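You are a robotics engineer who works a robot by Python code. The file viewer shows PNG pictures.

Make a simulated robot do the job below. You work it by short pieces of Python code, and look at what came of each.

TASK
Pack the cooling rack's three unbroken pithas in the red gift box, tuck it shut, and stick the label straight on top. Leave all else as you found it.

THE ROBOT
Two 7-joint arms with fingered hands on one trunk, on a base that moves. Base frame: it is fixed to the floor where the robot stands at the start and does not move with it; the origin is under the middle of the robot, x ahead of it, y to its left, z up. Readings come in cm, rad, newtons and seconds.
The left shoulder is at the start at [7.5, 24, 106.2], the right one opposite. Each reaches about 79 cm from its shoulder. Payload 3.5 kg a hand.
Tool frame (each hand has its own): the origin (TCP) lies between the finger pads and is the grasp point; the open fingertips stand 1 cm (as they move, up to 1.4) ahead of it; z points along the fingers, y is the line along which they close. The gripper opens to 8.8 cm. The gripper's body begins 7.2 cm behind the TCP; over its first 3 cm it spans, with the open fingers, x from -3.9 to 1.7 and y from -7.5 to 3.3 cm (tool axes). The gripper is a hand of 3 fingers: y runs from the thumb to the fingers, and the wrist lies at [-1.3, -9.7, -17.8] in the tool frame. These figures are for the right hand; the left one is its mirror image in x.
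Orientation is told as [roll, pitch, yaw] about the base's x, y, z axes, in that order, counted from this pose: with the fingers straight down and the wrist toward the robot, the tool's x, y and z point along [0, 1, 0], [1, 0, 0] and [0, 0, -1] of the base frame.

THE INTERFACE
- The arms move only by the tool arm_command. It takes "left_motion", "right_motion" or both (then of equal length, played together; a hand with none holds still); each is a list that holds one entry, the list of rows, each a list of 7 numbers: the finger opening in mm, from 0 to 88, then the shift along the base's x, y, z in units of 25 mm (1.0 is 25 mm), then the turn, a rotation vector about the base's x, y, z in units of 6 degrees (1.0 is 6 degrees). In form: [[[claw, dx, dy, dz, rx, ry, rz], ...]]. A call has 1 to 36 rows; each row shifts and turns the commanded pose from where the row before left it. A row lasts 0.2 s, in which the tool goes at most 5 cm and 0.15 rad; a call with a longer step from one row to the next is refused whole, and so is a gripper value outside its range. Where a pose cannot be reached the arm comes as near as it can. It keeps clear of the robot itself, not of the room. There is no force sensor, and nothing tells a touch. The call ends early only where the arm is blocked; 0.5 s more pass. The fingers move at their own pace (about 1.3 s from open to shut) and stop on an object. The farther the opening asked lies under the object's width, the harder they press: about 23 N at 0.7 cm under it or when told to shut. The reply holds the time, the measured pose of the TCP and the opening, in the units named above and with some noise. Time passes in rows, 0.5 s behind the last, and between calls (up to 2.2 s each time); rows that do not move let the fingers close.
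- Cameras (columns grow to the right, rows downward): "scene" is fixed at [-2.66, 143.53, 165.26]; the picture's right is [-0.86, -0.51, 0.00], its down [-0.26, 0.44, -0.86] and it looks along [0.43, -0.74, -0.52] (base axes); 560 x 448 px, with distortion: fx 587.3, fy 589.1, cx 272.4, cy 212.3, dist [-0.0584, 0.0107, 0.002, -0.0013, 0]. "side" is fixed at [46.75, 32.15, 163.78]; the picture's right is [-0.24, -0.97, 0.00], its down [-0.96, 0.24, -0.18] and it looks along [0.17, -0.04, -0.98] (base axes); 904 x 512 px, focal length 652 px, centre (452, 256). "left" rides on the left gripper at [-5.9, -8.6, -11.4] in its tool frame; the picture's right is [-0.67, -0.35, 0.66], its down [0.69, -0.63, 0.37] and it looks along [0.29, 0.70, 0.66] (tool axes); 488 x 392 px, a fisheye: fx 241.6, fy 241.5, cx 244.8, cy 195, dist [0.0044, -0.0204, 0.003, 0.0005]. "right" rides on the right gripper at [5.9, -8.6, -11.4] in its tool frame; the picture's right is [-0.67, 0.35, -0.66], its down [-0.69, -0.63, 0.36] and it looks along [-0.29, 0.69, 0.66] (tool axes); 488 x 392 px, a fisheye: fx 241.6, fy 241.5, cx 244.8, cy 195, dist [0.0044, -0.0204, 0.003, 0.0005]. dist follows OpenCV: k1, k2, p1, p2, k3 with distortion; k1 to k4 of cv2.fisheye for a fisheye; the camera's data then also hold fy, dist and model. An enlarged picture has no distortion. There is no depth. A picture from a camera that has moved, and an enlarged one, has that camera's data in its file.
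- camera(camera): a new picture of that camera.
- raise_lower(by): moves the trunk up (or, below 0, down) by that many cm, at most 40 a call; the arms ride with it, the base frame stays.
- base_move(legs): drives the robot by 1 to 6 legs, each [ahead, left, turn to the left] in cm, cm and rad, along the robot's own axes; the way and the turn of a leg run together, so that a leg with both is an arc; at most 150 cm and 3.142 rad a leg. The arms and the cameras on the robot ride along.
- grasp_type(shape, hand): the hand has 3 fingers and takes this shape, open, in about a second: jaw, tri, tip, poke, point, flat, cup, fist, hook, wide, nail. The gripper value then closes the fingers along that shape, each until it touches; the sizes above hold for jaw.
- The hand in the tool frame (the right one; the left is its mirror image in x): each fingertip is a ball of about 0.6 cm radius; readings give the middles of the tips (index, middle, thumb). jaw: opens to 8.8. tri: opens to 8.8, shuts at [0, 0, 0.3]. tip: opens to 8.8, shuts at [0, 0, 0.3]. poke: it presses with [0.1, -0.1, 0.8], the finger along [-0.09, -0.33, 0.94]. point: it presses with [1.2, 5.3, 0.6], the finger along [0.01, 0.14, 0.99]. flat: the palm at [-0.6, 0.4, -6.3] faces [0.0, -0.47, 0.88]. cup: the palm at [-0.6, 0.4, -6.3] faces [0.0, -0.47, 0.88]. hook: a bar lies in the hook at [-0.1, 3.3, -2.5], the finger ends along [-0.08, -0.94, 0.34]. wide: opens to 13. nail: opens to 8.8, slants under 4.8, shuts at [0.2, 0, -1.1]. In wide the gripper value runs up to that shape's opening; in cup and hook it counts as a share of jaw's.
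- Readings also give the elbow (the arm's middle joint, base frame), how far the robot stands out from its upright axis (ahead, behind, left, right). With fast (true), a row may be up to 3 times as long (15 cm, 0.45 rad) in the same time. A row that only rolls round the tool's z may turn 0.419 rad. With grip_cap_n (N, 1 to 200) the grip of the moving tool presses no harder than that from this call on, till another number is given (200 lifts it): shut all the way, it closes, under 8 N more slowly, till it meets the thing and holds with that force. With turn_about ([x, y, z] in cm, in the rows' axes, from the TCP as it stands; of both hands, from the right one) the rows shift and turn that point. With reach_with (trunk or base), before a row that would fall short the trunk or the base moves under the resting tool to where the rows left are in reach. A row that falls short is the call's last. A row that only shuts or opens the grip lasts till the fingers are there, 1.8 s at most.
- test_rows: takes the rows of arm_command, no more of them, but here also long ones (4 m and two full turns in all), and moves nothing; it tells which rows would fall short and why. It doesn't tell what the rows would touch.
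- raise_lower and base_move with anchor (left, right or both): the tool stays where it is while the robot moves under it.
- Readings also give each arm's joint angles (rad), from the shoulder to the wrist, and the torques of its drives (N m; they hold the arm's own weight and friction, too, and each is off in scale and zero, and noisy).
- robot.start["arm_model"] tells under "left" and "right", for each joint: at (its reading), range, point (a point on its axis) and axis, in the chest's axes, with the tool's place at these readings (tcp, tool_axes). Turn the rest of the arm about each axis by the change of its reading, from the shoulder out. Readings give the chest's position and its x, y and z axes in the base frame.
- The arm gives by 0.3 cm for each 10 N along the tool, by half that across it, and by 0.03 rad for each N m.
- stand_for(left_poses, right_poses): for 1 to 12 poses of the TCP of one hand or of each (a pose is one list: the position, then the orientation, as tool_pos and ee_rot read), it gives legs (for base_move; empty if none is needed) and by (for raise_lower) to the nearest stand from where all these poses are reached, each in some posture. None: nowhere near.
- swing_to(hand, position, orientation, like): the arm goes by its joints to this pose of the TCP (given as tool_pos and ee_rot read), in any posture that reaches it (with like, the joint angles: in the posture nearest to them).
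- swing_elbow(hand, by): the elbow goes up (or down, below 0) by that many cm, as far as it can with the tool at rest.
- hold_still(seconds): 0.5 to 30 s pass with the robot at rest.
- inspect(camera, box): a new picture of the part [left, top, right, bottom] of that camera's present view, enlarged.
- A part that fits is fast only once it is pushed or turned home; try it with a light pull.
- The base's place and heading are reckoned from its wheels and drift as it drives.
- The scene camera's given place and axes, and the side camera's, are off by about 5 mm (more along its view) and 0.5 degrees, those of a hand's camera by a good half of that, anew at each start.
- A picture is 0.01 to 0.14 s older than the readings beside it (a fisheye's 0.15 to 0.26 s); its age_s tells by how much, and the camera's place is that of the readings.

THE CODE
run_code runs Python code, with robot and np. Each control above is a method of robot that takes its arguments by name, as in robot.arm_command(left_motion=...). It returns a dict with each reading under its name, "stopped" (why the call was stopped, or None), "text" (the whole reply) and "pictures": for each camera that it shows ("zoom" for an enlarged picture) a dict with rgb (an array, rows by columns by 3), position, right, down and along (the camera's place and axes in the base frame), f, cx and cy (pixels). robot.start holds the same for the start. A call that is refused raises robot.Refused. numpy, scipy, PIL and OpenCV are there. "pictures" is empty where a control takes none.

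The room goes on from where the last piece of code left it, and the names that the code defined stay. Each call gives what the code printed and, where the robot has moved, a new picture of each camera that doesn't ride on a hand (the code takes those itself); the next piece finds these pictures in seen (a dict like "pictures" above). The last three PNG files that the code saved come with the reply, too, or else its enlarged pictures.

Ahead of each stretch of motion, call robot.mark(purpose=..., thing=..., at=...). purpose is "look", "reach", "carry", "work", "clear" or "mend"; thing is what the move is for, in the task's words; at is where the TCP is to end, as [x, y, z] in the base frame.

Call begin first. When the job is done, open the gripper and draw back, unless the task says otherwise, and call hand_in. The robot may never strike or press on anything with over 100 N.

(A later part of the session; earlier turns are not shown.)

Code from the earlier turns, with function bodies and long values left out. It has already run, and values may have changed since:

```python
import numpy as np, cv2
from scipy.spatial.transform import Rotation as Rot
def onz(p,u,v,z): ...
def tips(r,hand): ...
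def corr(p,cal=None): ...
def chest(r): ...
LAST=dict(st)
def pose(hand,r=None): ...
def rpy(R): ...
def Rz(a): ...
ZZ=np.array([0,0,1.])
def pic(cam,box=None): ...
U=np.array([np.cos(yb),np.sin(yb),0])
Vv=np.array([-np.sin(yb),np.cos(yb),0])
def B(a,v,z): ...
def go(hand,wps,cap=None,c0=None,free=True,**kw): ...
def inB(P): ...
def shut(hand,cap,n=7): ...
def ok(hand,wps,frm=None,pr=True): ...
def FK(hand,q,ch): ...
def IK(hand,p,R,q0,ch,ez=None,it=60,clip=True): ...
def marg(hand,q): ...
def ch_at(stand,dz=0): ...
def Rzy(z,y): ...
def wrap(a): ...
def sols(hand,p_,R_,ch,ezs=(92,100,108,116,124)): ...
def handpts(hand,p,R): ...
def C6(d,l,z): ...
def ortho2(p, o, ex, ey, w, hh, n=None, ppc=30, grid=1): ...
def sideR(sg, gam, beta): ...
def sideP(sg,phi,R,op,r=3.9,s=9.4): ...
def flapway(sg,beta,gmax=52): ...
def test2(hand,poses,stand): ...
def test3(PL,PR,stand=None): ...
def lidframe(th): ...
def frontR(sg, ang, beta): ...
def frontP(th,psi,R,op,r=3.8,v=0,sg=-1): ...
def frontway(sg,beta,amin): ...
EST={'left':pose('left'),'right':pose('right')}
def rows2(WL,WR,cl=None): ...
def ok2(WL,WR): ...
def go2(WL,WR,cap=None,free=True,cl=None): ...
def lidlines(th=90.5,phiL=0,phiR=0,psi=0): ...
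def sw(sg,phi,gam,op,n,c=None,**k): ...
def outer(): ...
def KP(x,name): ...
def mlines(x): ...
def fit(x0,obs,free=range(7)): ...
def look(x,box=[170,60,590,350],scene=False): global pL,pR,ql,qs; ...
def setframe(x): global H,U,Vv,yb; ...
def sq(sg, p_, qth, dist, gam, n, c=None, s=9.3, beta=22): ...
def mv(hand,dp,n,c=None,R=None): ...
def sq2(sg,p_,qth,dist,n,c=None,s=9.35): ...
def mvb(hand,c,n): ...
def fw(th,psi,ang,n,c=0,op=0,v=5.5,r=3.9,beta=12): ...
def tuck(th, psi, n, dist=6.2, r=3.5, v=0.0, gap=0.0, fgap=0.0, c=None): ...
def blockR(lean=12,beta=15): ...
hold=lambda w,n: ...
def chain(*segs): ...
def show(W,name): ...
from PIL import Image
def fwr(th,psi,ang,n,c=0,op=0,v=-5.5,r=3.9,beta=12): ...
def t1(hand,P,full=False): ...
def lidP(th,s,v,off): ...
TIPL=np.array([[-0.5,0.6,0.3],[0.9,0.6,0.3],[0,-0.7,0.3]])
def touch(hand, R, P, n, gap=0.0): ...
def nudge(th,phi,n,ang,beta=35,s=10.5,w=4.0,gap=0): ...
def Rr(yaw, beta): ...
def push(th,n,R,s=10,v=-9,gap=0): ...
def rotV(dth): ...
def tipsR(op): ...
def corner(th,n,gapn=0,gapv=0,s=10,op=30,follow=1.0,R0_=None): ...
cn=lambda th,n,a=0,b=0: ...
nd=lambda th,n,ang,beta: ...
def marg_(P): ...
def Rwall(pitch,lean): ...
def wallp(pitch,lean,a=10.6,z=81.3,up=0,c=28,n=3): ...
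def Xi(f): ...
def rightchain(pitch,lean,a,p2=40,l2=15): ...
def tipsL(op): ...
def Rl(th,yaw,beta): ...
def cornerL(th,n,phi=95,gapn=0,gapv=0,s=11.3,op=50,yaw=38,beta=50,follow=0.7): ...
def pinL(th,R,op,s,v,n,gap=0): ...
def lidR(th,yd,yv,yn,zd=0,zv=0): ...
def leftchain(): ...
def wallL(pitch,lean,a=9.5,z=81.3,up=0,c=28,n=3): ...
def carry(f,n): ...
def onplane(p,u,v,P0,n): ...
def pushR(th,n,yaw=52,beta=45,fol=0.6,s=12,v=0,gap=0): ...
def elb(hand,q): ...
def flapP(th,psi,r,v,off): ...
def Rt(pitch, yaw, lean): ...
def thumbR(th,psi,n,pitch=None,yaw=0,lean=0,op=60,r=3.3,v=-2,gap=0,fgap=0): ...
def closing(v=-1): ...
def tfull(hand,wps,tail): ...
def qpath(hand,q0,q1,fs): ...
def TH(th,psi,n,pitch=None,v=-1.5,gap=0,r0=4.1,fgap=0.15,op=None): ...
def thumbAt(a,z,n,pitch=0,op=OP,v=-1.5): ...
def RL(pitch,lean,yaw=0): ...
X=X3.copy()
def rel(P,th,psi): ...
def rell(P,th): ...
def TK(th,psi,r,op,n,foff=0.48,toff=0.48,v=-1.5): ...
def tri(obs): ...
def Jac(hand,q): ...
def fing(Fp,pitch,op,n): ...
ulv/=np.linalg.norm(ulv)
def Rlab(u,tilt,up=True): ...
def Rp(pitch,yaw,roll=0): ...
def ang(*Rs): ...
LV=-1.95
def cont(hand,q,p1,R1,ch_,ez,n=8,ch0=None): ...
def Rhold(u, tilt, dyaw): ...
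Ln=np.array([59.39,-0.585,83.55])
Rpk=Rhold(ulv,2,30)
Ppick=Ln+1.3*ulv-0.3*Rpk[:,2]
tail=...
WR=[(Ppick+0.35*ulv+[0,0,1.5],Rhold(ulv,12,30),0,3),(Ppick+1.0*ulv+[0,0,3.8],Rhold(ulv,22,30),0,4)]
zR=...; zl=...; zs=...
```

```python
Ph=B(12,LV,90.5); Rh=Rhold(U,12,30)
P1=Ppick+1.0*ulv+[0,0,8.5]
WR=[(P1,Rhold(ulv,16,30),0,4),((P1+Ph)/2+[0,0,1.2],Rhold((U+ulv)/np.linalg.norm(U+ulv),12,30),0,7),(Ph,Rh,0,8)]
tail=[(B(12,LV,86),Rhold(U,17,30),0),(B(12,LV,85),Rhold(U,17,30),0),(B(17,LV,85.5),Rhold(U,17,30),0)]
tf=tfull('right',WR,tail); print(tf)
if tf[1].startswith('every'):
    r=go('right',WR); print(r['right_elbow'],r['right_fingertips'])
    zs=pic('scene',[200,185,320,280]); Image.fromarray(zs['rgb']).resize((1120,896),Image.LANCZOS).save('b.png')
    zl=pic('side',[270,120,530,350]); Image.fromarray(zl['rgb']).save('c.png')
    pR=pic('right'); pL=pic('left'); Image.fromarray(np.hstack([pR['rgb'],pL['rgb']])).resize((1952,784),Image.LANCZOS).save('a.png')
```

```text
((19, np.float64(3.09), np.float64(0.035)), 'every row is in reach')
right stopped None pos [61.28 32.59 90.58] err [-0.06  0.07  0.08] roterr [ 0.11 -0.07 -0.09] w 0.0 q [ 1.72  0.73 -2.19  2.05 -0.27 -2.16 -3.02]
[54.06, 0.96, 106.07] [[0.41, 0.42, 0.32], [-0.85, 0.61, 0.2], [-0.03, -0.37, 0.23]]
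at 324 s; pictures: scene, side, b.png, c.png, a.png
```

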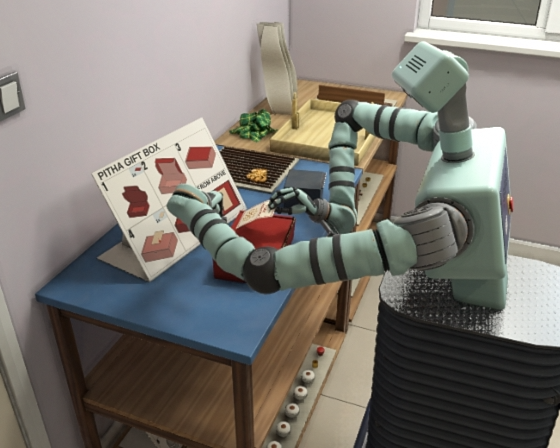

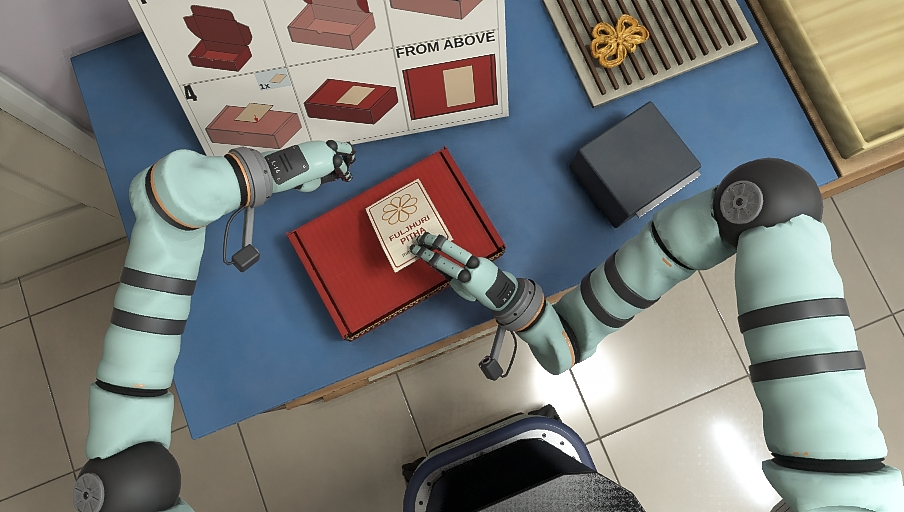

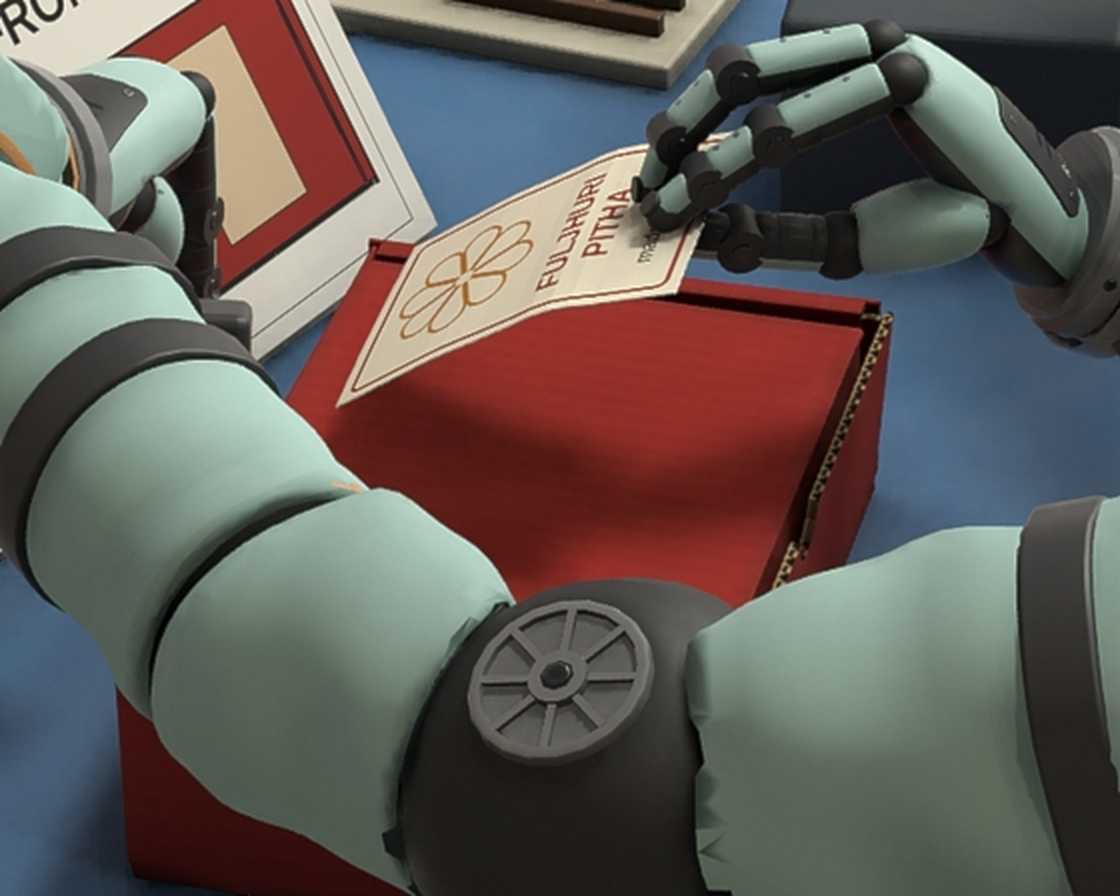

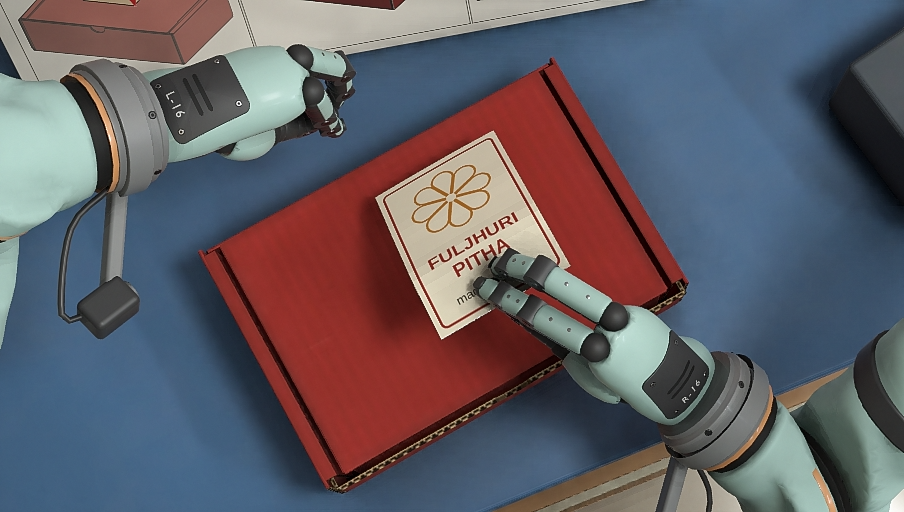

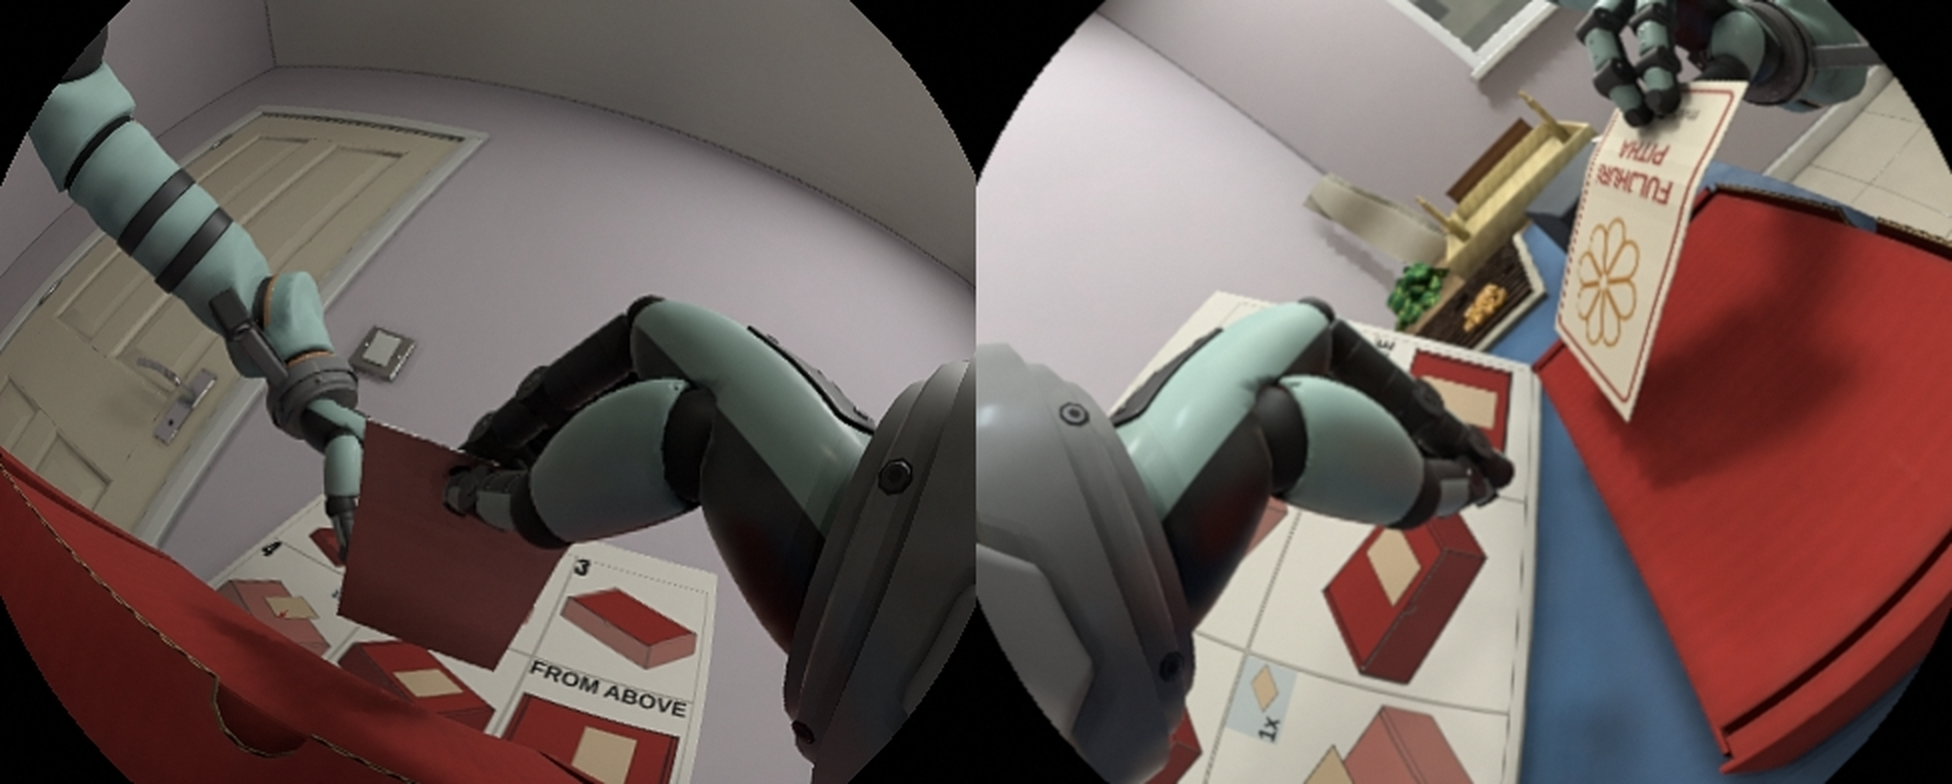

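```python
z1=pic('side',[335,140,515,280]); Image.fromarray(z1['rgb']).resize((1808,1024),Image.LANCZOS).save('a.png')
z2=pic('side',[275,215,425,350]); Image.fromarray(z2['rgb']).resize((1808,1024),Image.LANCZOS).save('b.png')
zL=pic('left',[260,20,420,230]); print(zL['rgb'].shape); Image.fromarray(zL['rgb']).resize((zL['rgb'].shape[1]*2,zL['rgb'].shape[0]*2),Image.LANCZOS).save('c.png')
```

```text
(488, 488, 3)
at 327 s; pictures: a.png, b.png, c.png
```

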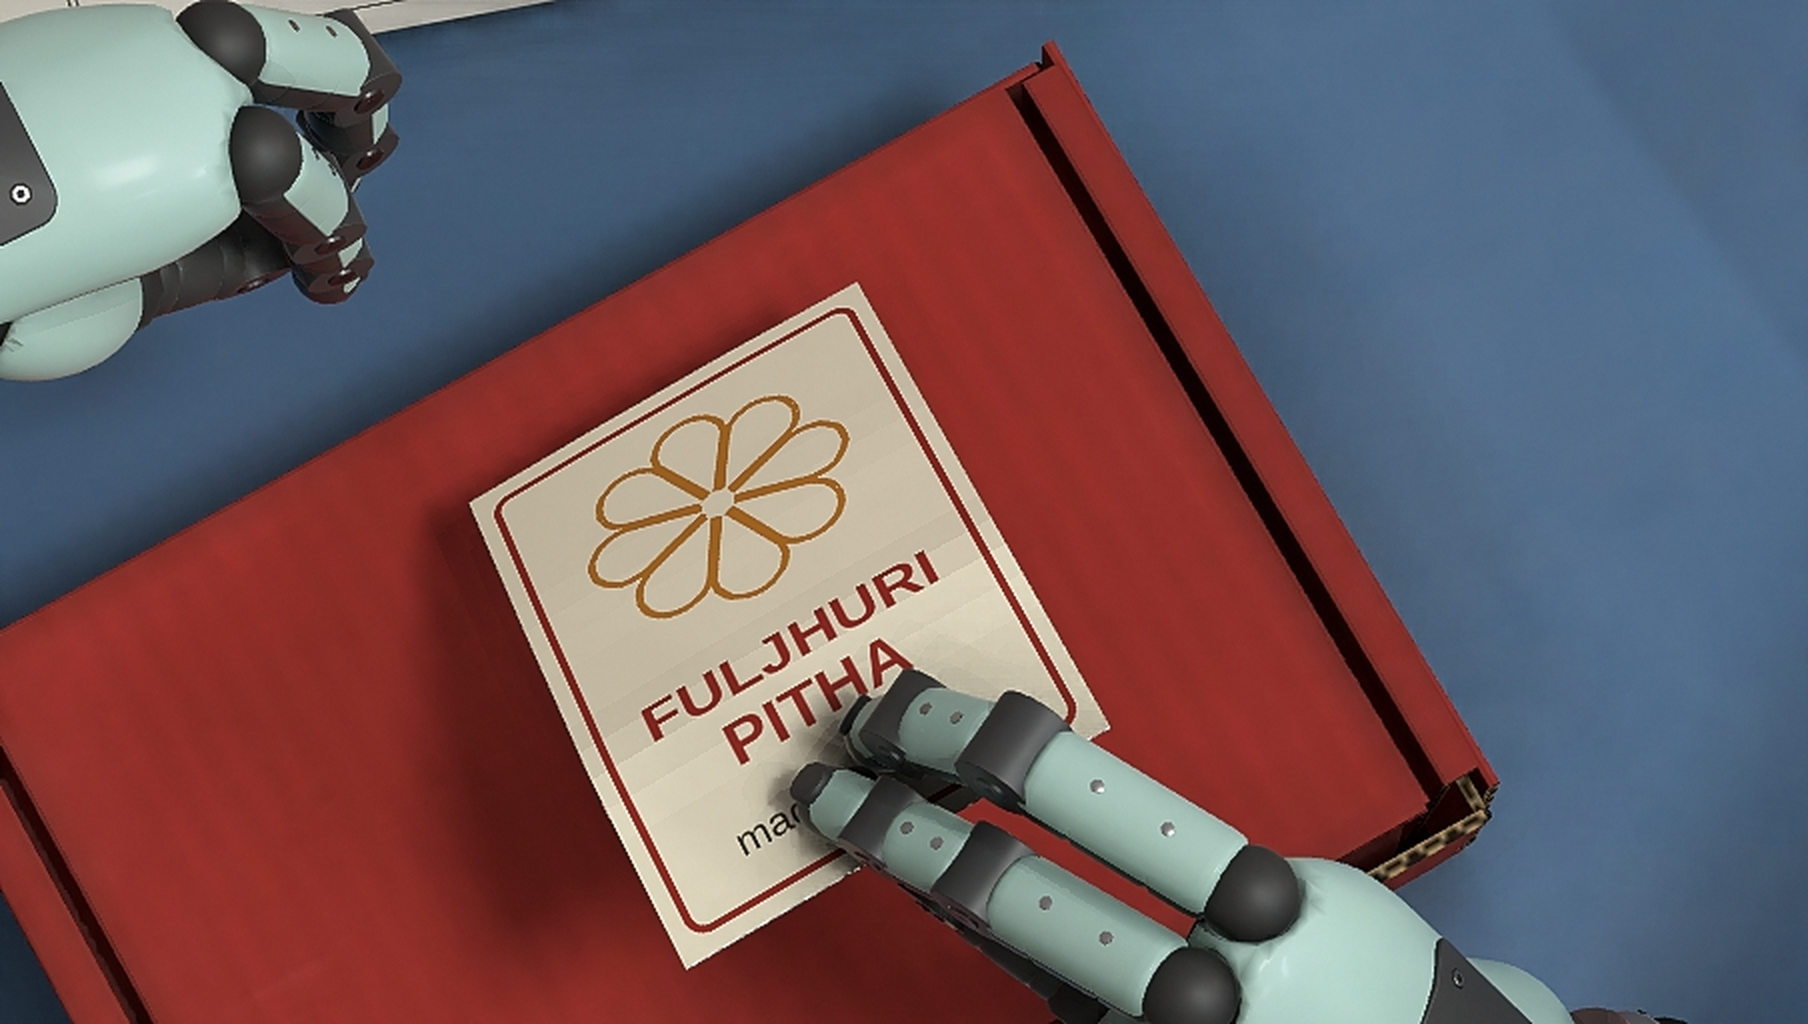

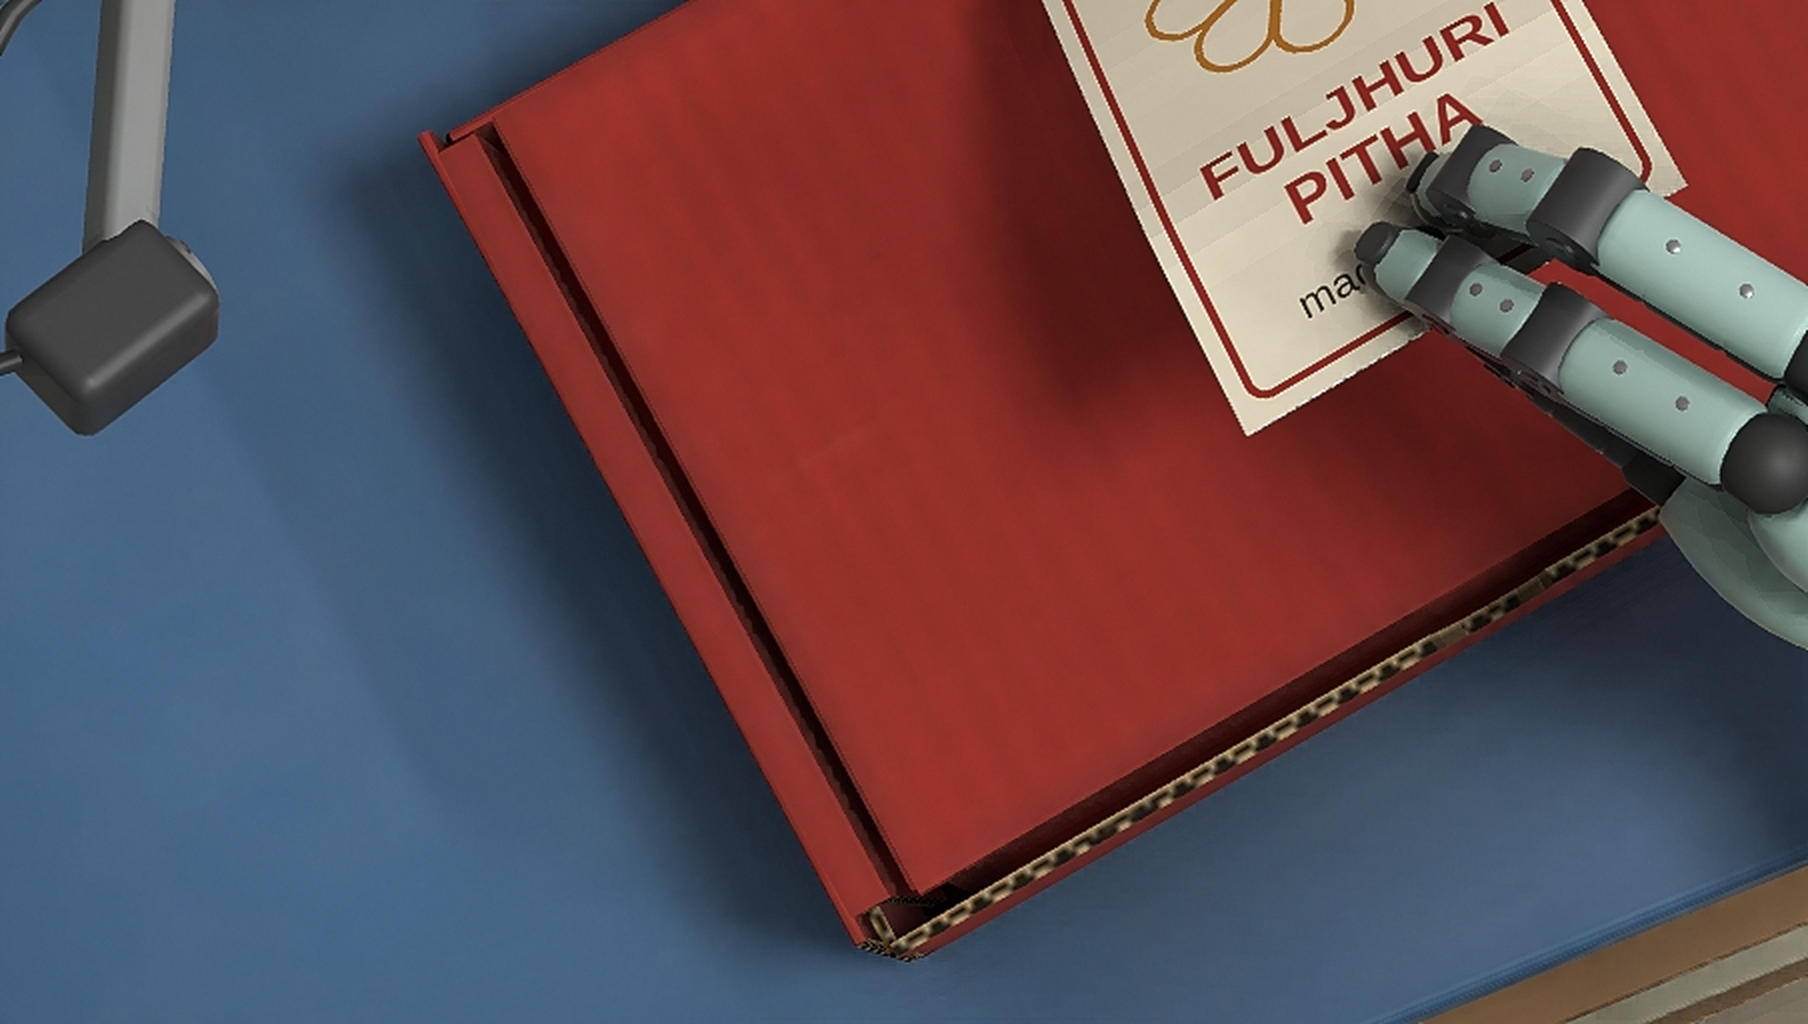

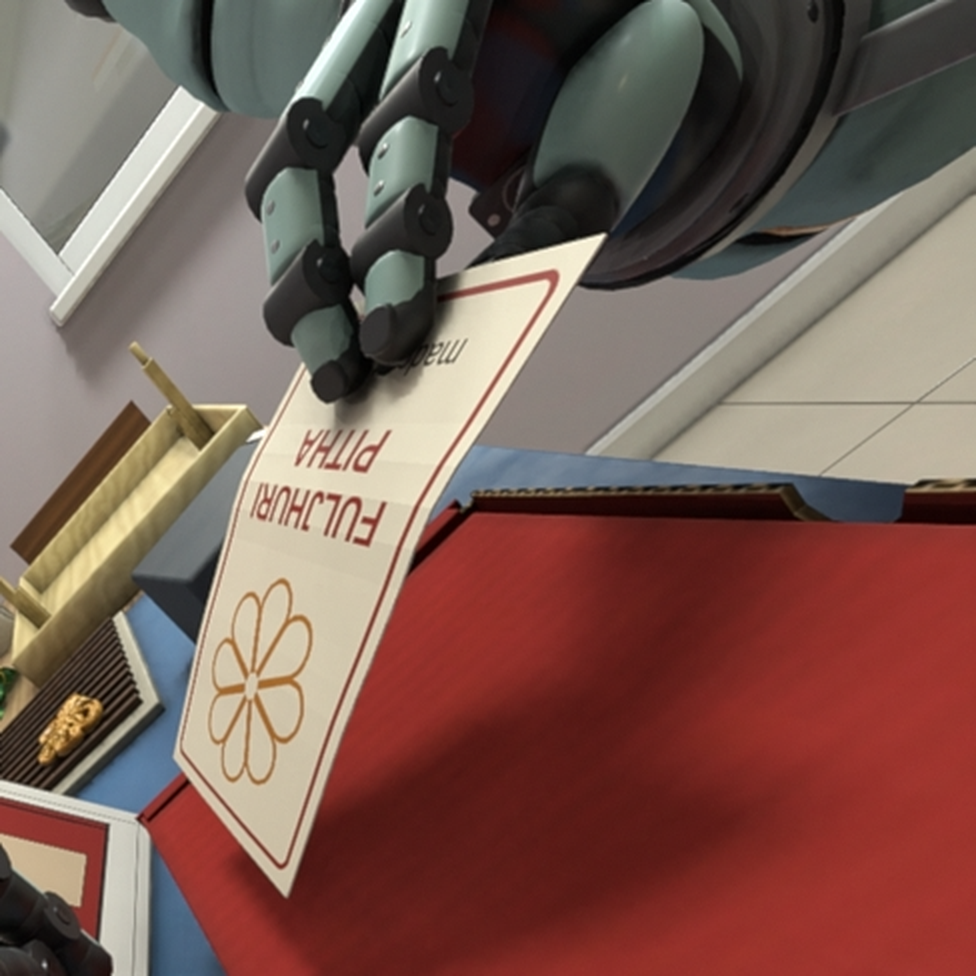

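```python
h=lambda p,u,v,s=2:(p,u/s,v/s)
cs={'bR':(z1,1053,40),'fR':(z1,1499,783),'bL':(z2,417,136),'fL':(z2,855,945),'lidfR':(z1,1428,803),'lidfL':(z2,920,892),'lidbL':(z2,493,119),'lidbR':(z1,1005,90)}
C={k:np.array(onz(corr(p),u/2,v/2,82.6)) for k,(p,u,v) in cs.items()}
C={k:np.r_[v[:2],82.6] for k,v in C.items()}
for k in C: print(k,C[k],inB(C[k]))
def yaw_of(d): return np.degrees(np.arctan2(d[1],d[0]))
ys=[yaw_of(C['bR']-C['fR']),yaw_of(C['bL']-C['fL']),yaw_of(C['bL']-C['bR'])-90,yaw_of(C['fL']-C['fR'])-90,yaw_of(C['lidfL']-C['lidfR'])-90,yaw_of(C['lidbL']-C['lidbR'])-90]; print(np.round(ys,2))
yw=np.radians(np.average(ys,weights=[1,1,2,2,2,2])); cen=(C['bR']+C['bL']+C['fR']+C['fL'])/4
u_=np.array([np.cos(yw),np.sin(yw),0]); X=X.copy(); X[2]=yw; X[:2]=(cen+7.425*u_)[:2]; setframe(X); print(X[:2],np.degrees(yw))
for k in C: print(k,inB(C[k]))
ssc=np.array([zs['rgb'].shape[1]/1120,zs['rgb'].shape[0]/896])
Lb={'fL':[h(z1,469,504),h(zL,289,897),(zs,*(np.array([337,407])*ssc)),(pR,338/2,613/2)],
    'fR':[h(z1,858,282),h(zL,173,757),(zs,*(np.array([413,249])*ssc)),(pR,494/2,670/2)],
    'nL':[h(z1,687,970),h(zL,608,233),(zs,*(np.array([678,293])*ssc)),(pR,365/2,418/2)],
    'nR':[h(z1,1110,728),(zs,*(np.array([738,132])*ssc))]}
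LP={}
for k,o in Lb.items():
    P,e=tri(o); LP[k]=inB(P); print(k,inB(P),e,'| fixed only',inB(tri([o[0],o[2]] if len(o)>2 else o)[0]))
print(inB(pose('right')[0]))
```

```text
bR [75.41 26.35 82.6 ] [  0.02 -11.56  82.6 ]
fR [60.42 22.06 82.6 ] [ 15.61 -11.81  82.6 ]
bL [68.99 48.9  82.6 ] [ 0.36 11.89 82.6 ]
fL [53.99 44.61 82.6 ] [15.96 11.64 82.6 ]
lidfR [60.38 23.35 82.6 ] [ 15.32 -10.56  82.6 ]
lidfL [54.58 43.39 82.6 ] [15.71 10.31 82.6 ]
lidbL [68.96 47.6  82.6 ] [ 0.72 10.64 82.6 ]
lidbR [74.71 27.4  82.6 ] [  0.42 -10.36  82.6 ]
[15.96 15.97 15.9  15.91 16.13 15.89]
[71.84 37.52] 15.959711470489367
bR [ -0.36 -11.72  82.6 ]
fR [ 15.23 -11.73  82.6 ]
bL [-0.38 11.73 82.6 ]
fL [15.21 11.72 82.6 ]
lidfR [ 14.92 -10.48  82.6 ]
lidfL [14.98 10.39 82.6 ]
lidbL [-0.   10.48 82.6 ]
lidbR [  0.02 -10.52  82.6 ]
fL [ 2.59  1.44 85.  ] [0.04, 0.09, 0.16, 0.13] | fixed only [ 2.66  1.41 85.16]
fR [ 2.63 -6.14 85.72] [0.1, 0.07, 0.11, 0.13] | fixed only [ 2.7  -6.18 85.81]
nL [12.43  2.08 90.39] [0.04, 0.12, 0.17, 0.21] | fixed only [12.49  2.05 90.56]
nR [12.46 -5.48 91.28] [0.1, 0.1] | fixed only [12.46 -5.48 91.28]
[11.51 -1.84 90.58]
at 327 s; pictures: none, as the robot has not moved
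```

```python
def Bd(d): return -d[0]*U+d[1]*Vv+d[2]*ZZ
d=Bd(LP['fR']-LP['fL']+LP['nR']-LP['nL']); d/=np.linalg.norm(d)
ax=np.cross(d,-Vv); dR=Rot.from_rotvec(ax/np.linalg.norm(ax)*np.arcsin(np.linalg.norm(ax))).as_matrix(); print(np.degrees(Rot.from_matrix(dR).as_rotvec()))
p0,R0_=EST['right']
fc=B(*(LP['fR']+LP['fL'])/2); fc2=p0+dR@(fc-p0); print(inB(fc2))
Pa=p0+(B(1.72,LV,83.15)-fc2); Ra=dR@R0_; print(inB(Pa))
tiltR=lambda R,deg: Rot.from_rotvec(Vv*np.radians(deg)).as_matrix()@R
print('tilt',np.degrees(np.arcsin(-Ra[2,2])),np.degrees(np.arcsin(-tiltR(Ra,5)[2,2])))
vT=inB(Pa)[1]
WR=[(Pa,Ra,0,6)]
tail=[(Pa-[0,0,.5],Ra,0),(B(11.7,vT,85.7),tiltR(Ra,5),0),(B(14,vT,85.7),tiltR(Ra,5),0),(B(17,vT,86),tiltR(Ra,5),0)]
print(tfull('right',WR,tail))
ch=chest(LAST); q0=np.array(LAST['right_joint angles'])
for ez in (98,101,104,107,110):
    print(ez,[ (np.round(cont('right',q0,p_,R_,ch,ez,n=4)[0][4:],2)) for p_,R_ in [(Pa,Ra),(tail[1][0],tail[1][1]),(tail[3][0],tail[3][1])]])
```

```text
[5.84 1.67 0.27]
[ 2.61 -1.76 85.34]
[10.59 -2.09 88.34]
tilt 7.276726270729107 11.567190586010978
((6, np.float64(0.57), np.float64(0.026)), 'every row is in reach')
98 [array([-0.64, -1.84, -3.18]), array([-0.54, -1.91, -3.13]), array([-0.46, -2.13, -3.11])]
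101 [array([-0.42, -2.06, -3.01]), array([-0.3 , -2.15, -2.92]), array([-0.14, -2.44, -2.82])]
104 [array([-0.14, -2.32, -2.76]), array([ 0.05, -2.44, -2.6 ]), array([ 0.61, -3.09, -2.11])]
107 [array([ 0.36, -2.7 , -2.3 ]), array([ 0.85, -3.03, -1.85]), array([ 0.99, -3.29, -1.76])]
110 [array([ 0.82, -2.9 , -1.89]), array([ 1.43, -3.34, -1.3 ]), array([ 1.  , -3.  , -1.77])]
at 330 s; pictures: scene, side
```

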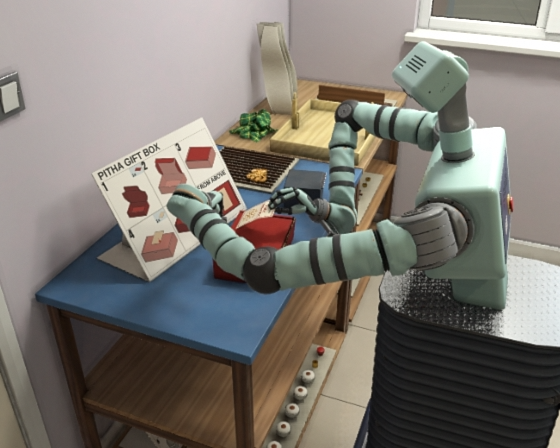

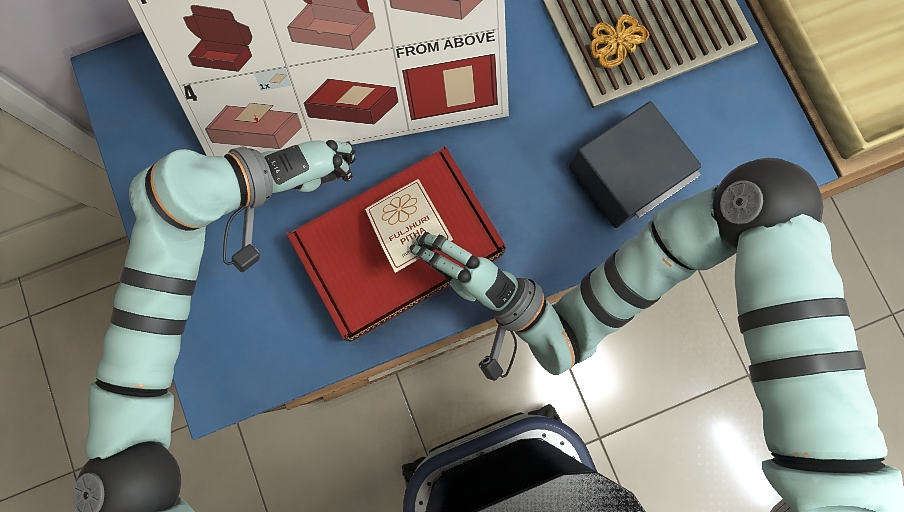

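```python
robot.mark(purpose='carry',thing='label',at=[float(x) for x in B(11.7,vT,85.7)])
r=go('right',[(Pa,Ra,0,6)]); print(r['right_elbow'])
def lablook():
    global z1,zL,zs,zR
    z1=pic('side',[335,140,515,280]); Image.fromarray(z1['rgb']).resize((1808,1024),Image.LANCZOS).save('a.png')
    zs=pic('scene',[220,190,310,262]); Image.fromarray(zs['rgb']).resize((zs['rgb'].shape[1]*2,zs['rgb'].shape[0]*2),Image.LANCZOS).save('b.png')
    zL=pic('left',[260,40,440,240]); Image.fromarray(zL['rgb']).resize((976,976),Image.LANCZOS).save('c.png')
lablook()
```

```text
right stopped None pos [62.18 32.62 88.32] err [-0.05  0.02 -0.02] roterr [-0.2  -0.06  0.1 ] w 0.0 q [ 1.61  0.69 -2.14  1.93 -0.31 -2.18 -2.92]
[53.57, 0.72, 102.33]
at 334 s; pictures: scene, side, a.png, b.png, c.png
```

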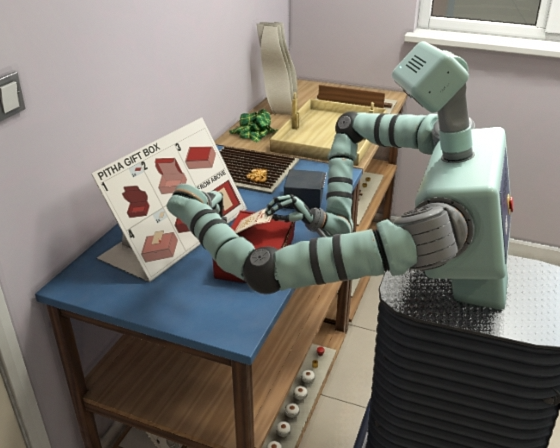

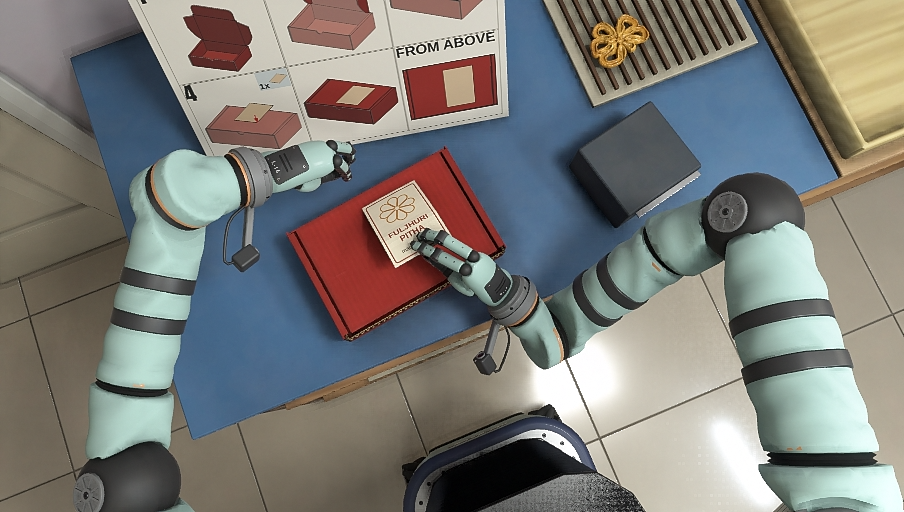

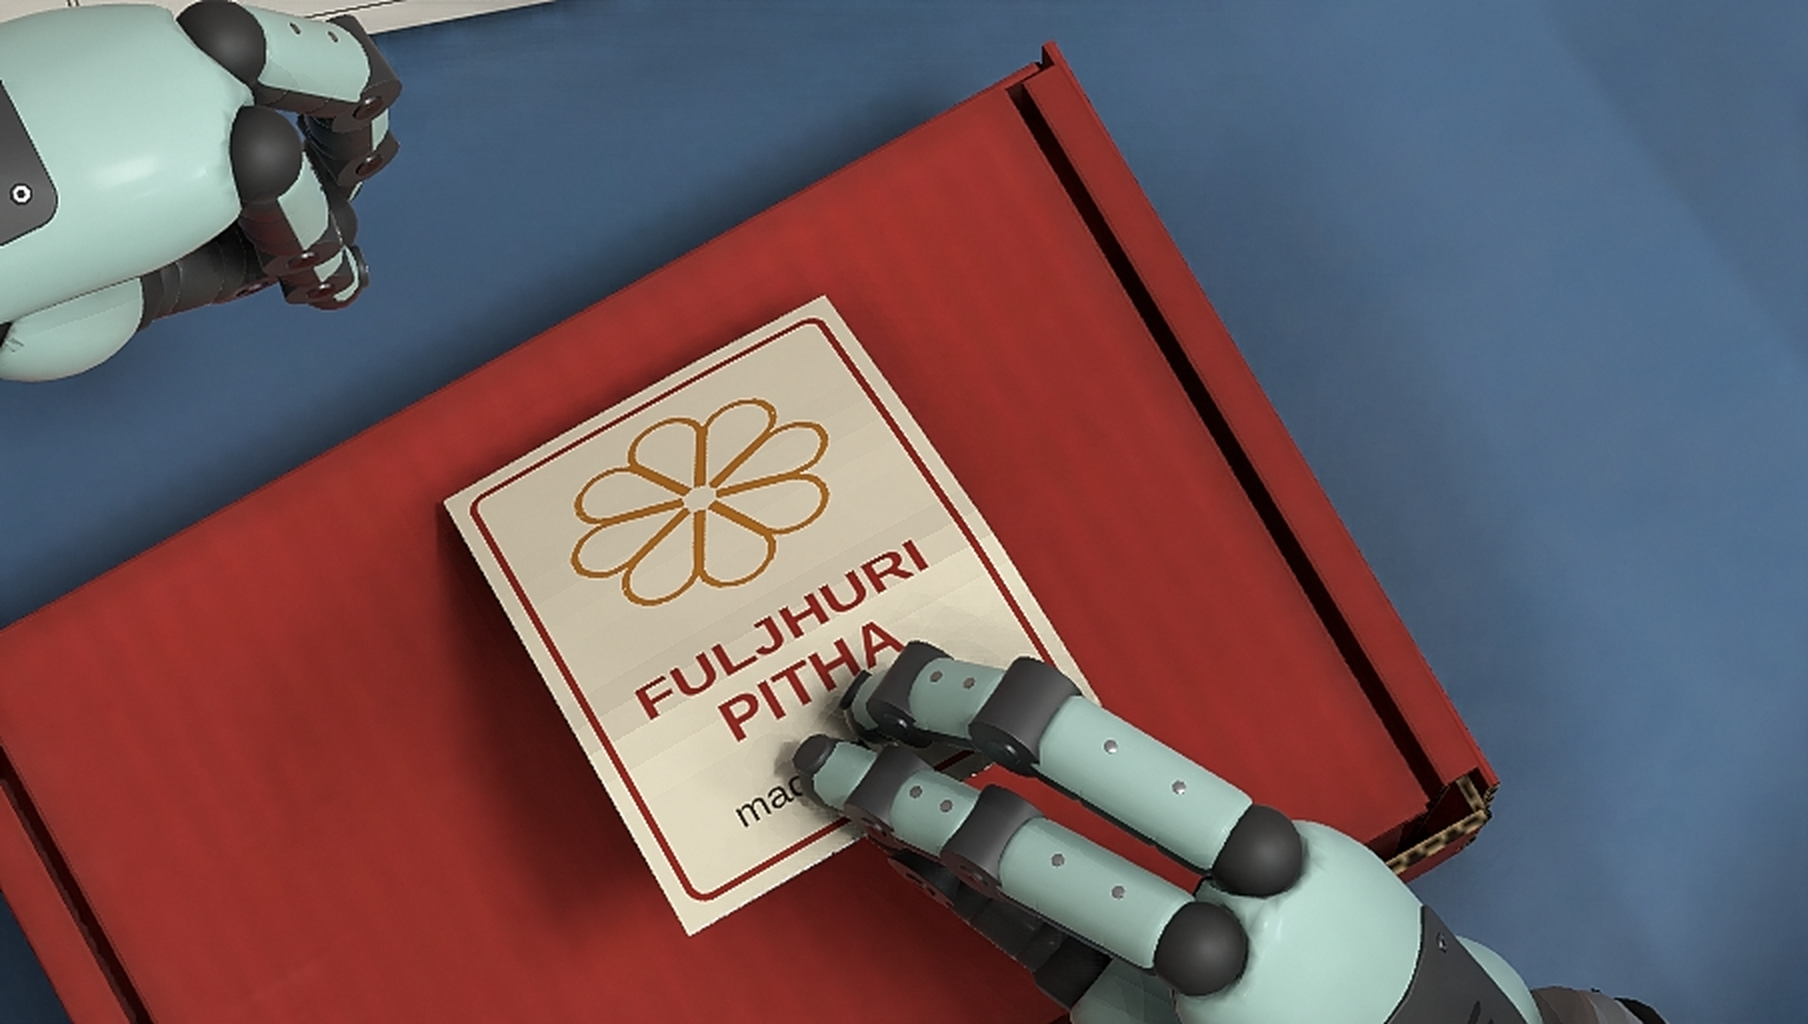

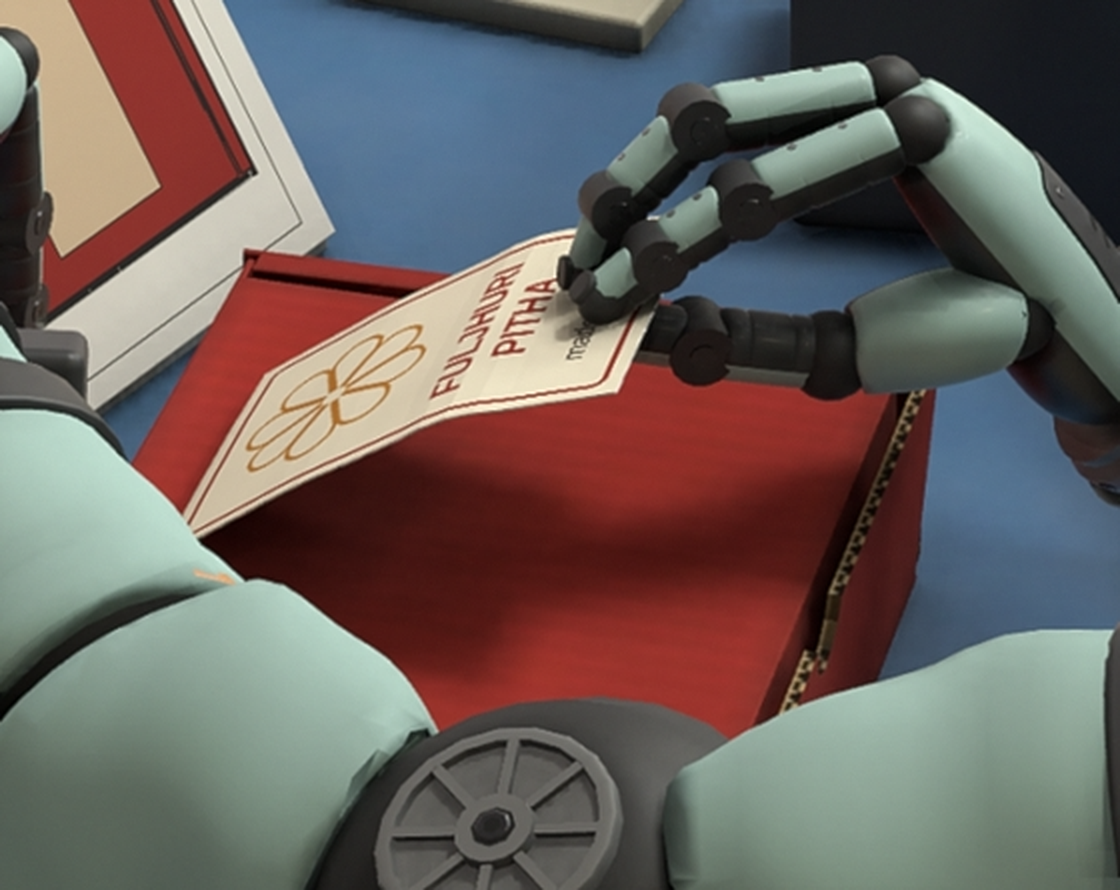

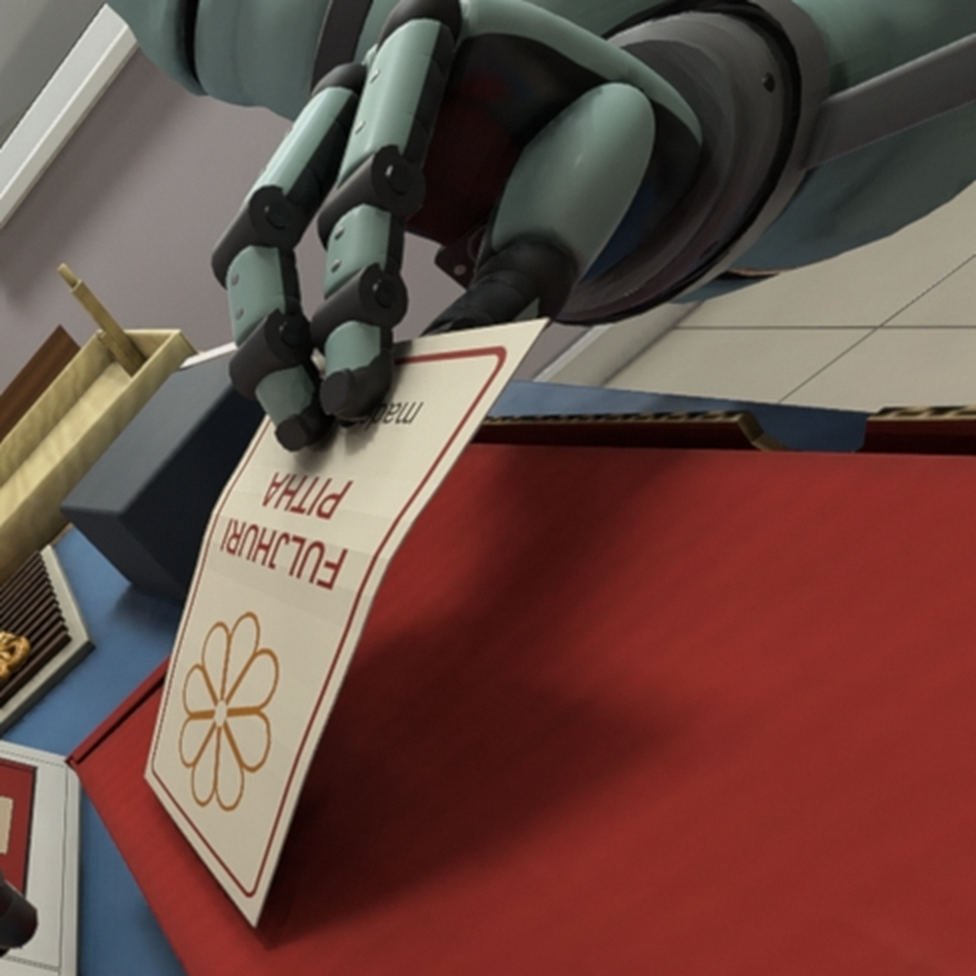

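```python
Lb={'fL':[h(z1,443,501),h(zL,255,926)],
    'fR':[h(z1,826,295),h(zL,144,777),h(zs,265,372)],
    'nL':[h(z1,690,936),h(zL,547,319),h(zs,616,393)]}
for k,o in Lb.items():
    P,e=tri(o); LP[k]=inB(P); print(k,inB(P),e)
print('lid front from left cam', inB(tri([h(z1,1053,40),h(zL,68,760),h(zs,246,250)])[0]))
print(LAST['left_fingertips'],LAST['left_width'],TIPL)
print(inB(pose('right')[0]),inB(pose('left')[0]))
```

```text
fL [ 1.72  1.76 83.03] [0.05, 0.05]
fR [ 1.77 -5.88 83.03] [0.09, 0.13, 0.08]
nL [11.59  1.7  88.49] [0.09, 0.08, 0.04]
lid front from left cam [ -0.42 -11.77  82.41]
[[-0.44, -0.13, 0.21], [0.96, 0.36, 0.28], [0.32, 0.0, 0.15]] 0.0 [[-0.5  0.6  0.3]
 [ 0.9  0.6  0.3]
 [ 0.  -0.7  0.3]]
[10.64 -2.06 88.32] [-2.03  1.46 87.42]
at 334 s; pictures: none, as the robot has not moved
```

```python
p0,R0_=EST['right']
Rc=Rz(np.radians(0.35))@R0_
vT=inB(p0)[1]+0.05; a0=inB(p0)[0]; print(inB(p0))
WR=[(B(a0,vT,87.85),Rc,0,3),(B(a0+0.6,vT,86.65),tiltR(Rc,4),0,4),(B(a0+1.0,vT,85.5),tiltR(Rc,8),0,4)]
for lean in (0,4,8):
    Rq=RL(0,lean)
    WL=[(B(-0.5,0.5,87),RL(0,16),15,3),(B(2.0,LV+.3,85.8),RL(0,lean+4),30,4),(B(2.7,LV,84.6),Rq,35,4)]
    print(lean,ok2(WL,WR),tfull('left',WL,[(B(2.7,LV,83.1),Rq,35),(B(7,LV,84),Rq,35),(B(12.1,LV,84),Rq,35),(B(12.1,LV,83.1),Rq,35)]))
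```

```text
[10.61 -2.08 88.33]
(11, np.float64(1.05), np.float64(0.061)) (11, np.float64(0.4), np.float64(0.023)) every row is in reach
0 True ((11, np.float64(1.05), np.float64(0.061)), 'every row is in reach')
(11, np.float64(1.05), np.float64(0.042)) (11, np.float64(0.4), np.float64(0.023)) every row is in reach
4 True ((11, np.float64(1.05), np.float64(0.042)), 'every row is in reach')
(11, np.float64(1.05), np.float64(0.044)) (11, np.float64(0.4), np.float64(0.023)) every row is in reach
8 True ((11, np.float64(1.05), np.float64(0.044)), 'every row is in reach')
at 336 s; pictures: scene, side
```

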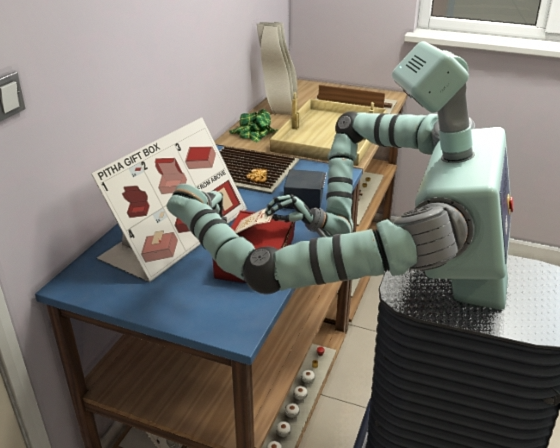

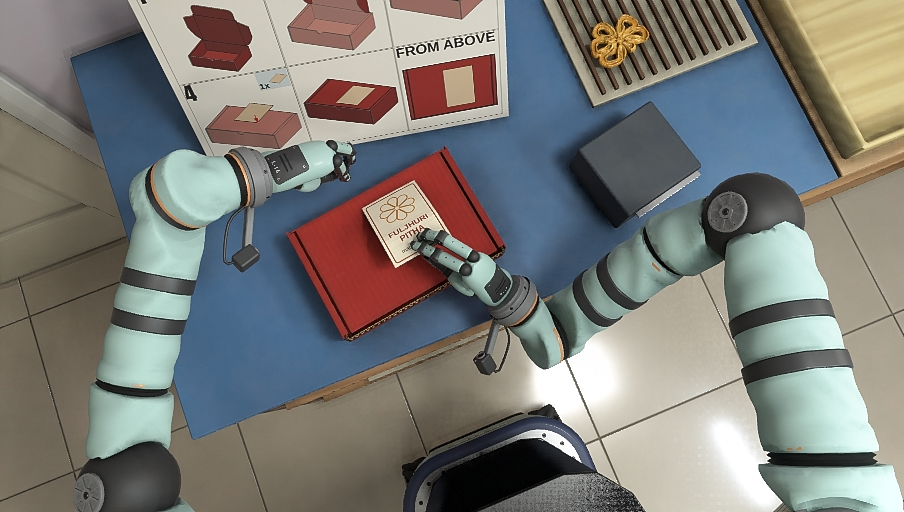

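```python
Rq=RL(0,0)
WL=[(B(-0.5,0.5,87),RL(0,16),15,3),(B(2.0,LV+.3,85.8),RL(0,4),30,4),(B(2.7,LV,84.6),Rq,35,4)]
r=go2(WL,WR); print(r['left_fingertips'],inB(np.array(tips(LAST,'left'))),r['left_joint torques'])
tq0=np.array(r['left_joint torques'])
def lablook():
    global z1,zL,zs,zR
    z1=pic('side',[335,140,515,280]); Image.fromarray(z1['rgb']).resize((1808,1024),Image.LANCZOS).save('a.png')
    zs=pic('scene',[220,190,310,262]); Image.fromarray(zs['rgb']).resize((zs['rgb'].shape[1]*2,zs['rgb'].shape[0]*2),Image.LANCZOS).save('b.png')
    zL=pic('left',[170,100,400,330]); zR=pic('right',[110,150,320,360]); Image.fromarray(np.hstack([zL['rgb'],zR['rgb']])).resize((1952,976),Image.LANCZOS).save('c.png')
lablook()
```

```text
left stopped None pos [69.61 35.   84.55] err [-0.17  0.09 -0.05] roterr [ 0.05 -0.17  0.07] w 3.22 q [ 1.53  0.61 -1.09  1.25 -1.78  1.25  2.2 ]
right stopped None pos [61.26 32.36 85.47] err [ 0.02 -0.02 -0.03] roterr [ 0.11 -0.25  0.1 ] w 0.0 q [ 1.59  0.69 -2.15  1.97 -0.28 -2.12 -2.92]
[[-0.52, 2.3, 0.42], [0.99, 2.33, 0.27], [-0.09, -2.41, 0.33]] [[ 3.36 -4.11 84.13]
 [ 1.85 -4.14 84.28]
 [ 2.93  0.6  84.22]] [14.29, 4.11, 5.74, 1.57, 0.3, -0.15, -0.02]
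at 341 s; pictures: scene, side, a.png, b.png, c.png
```

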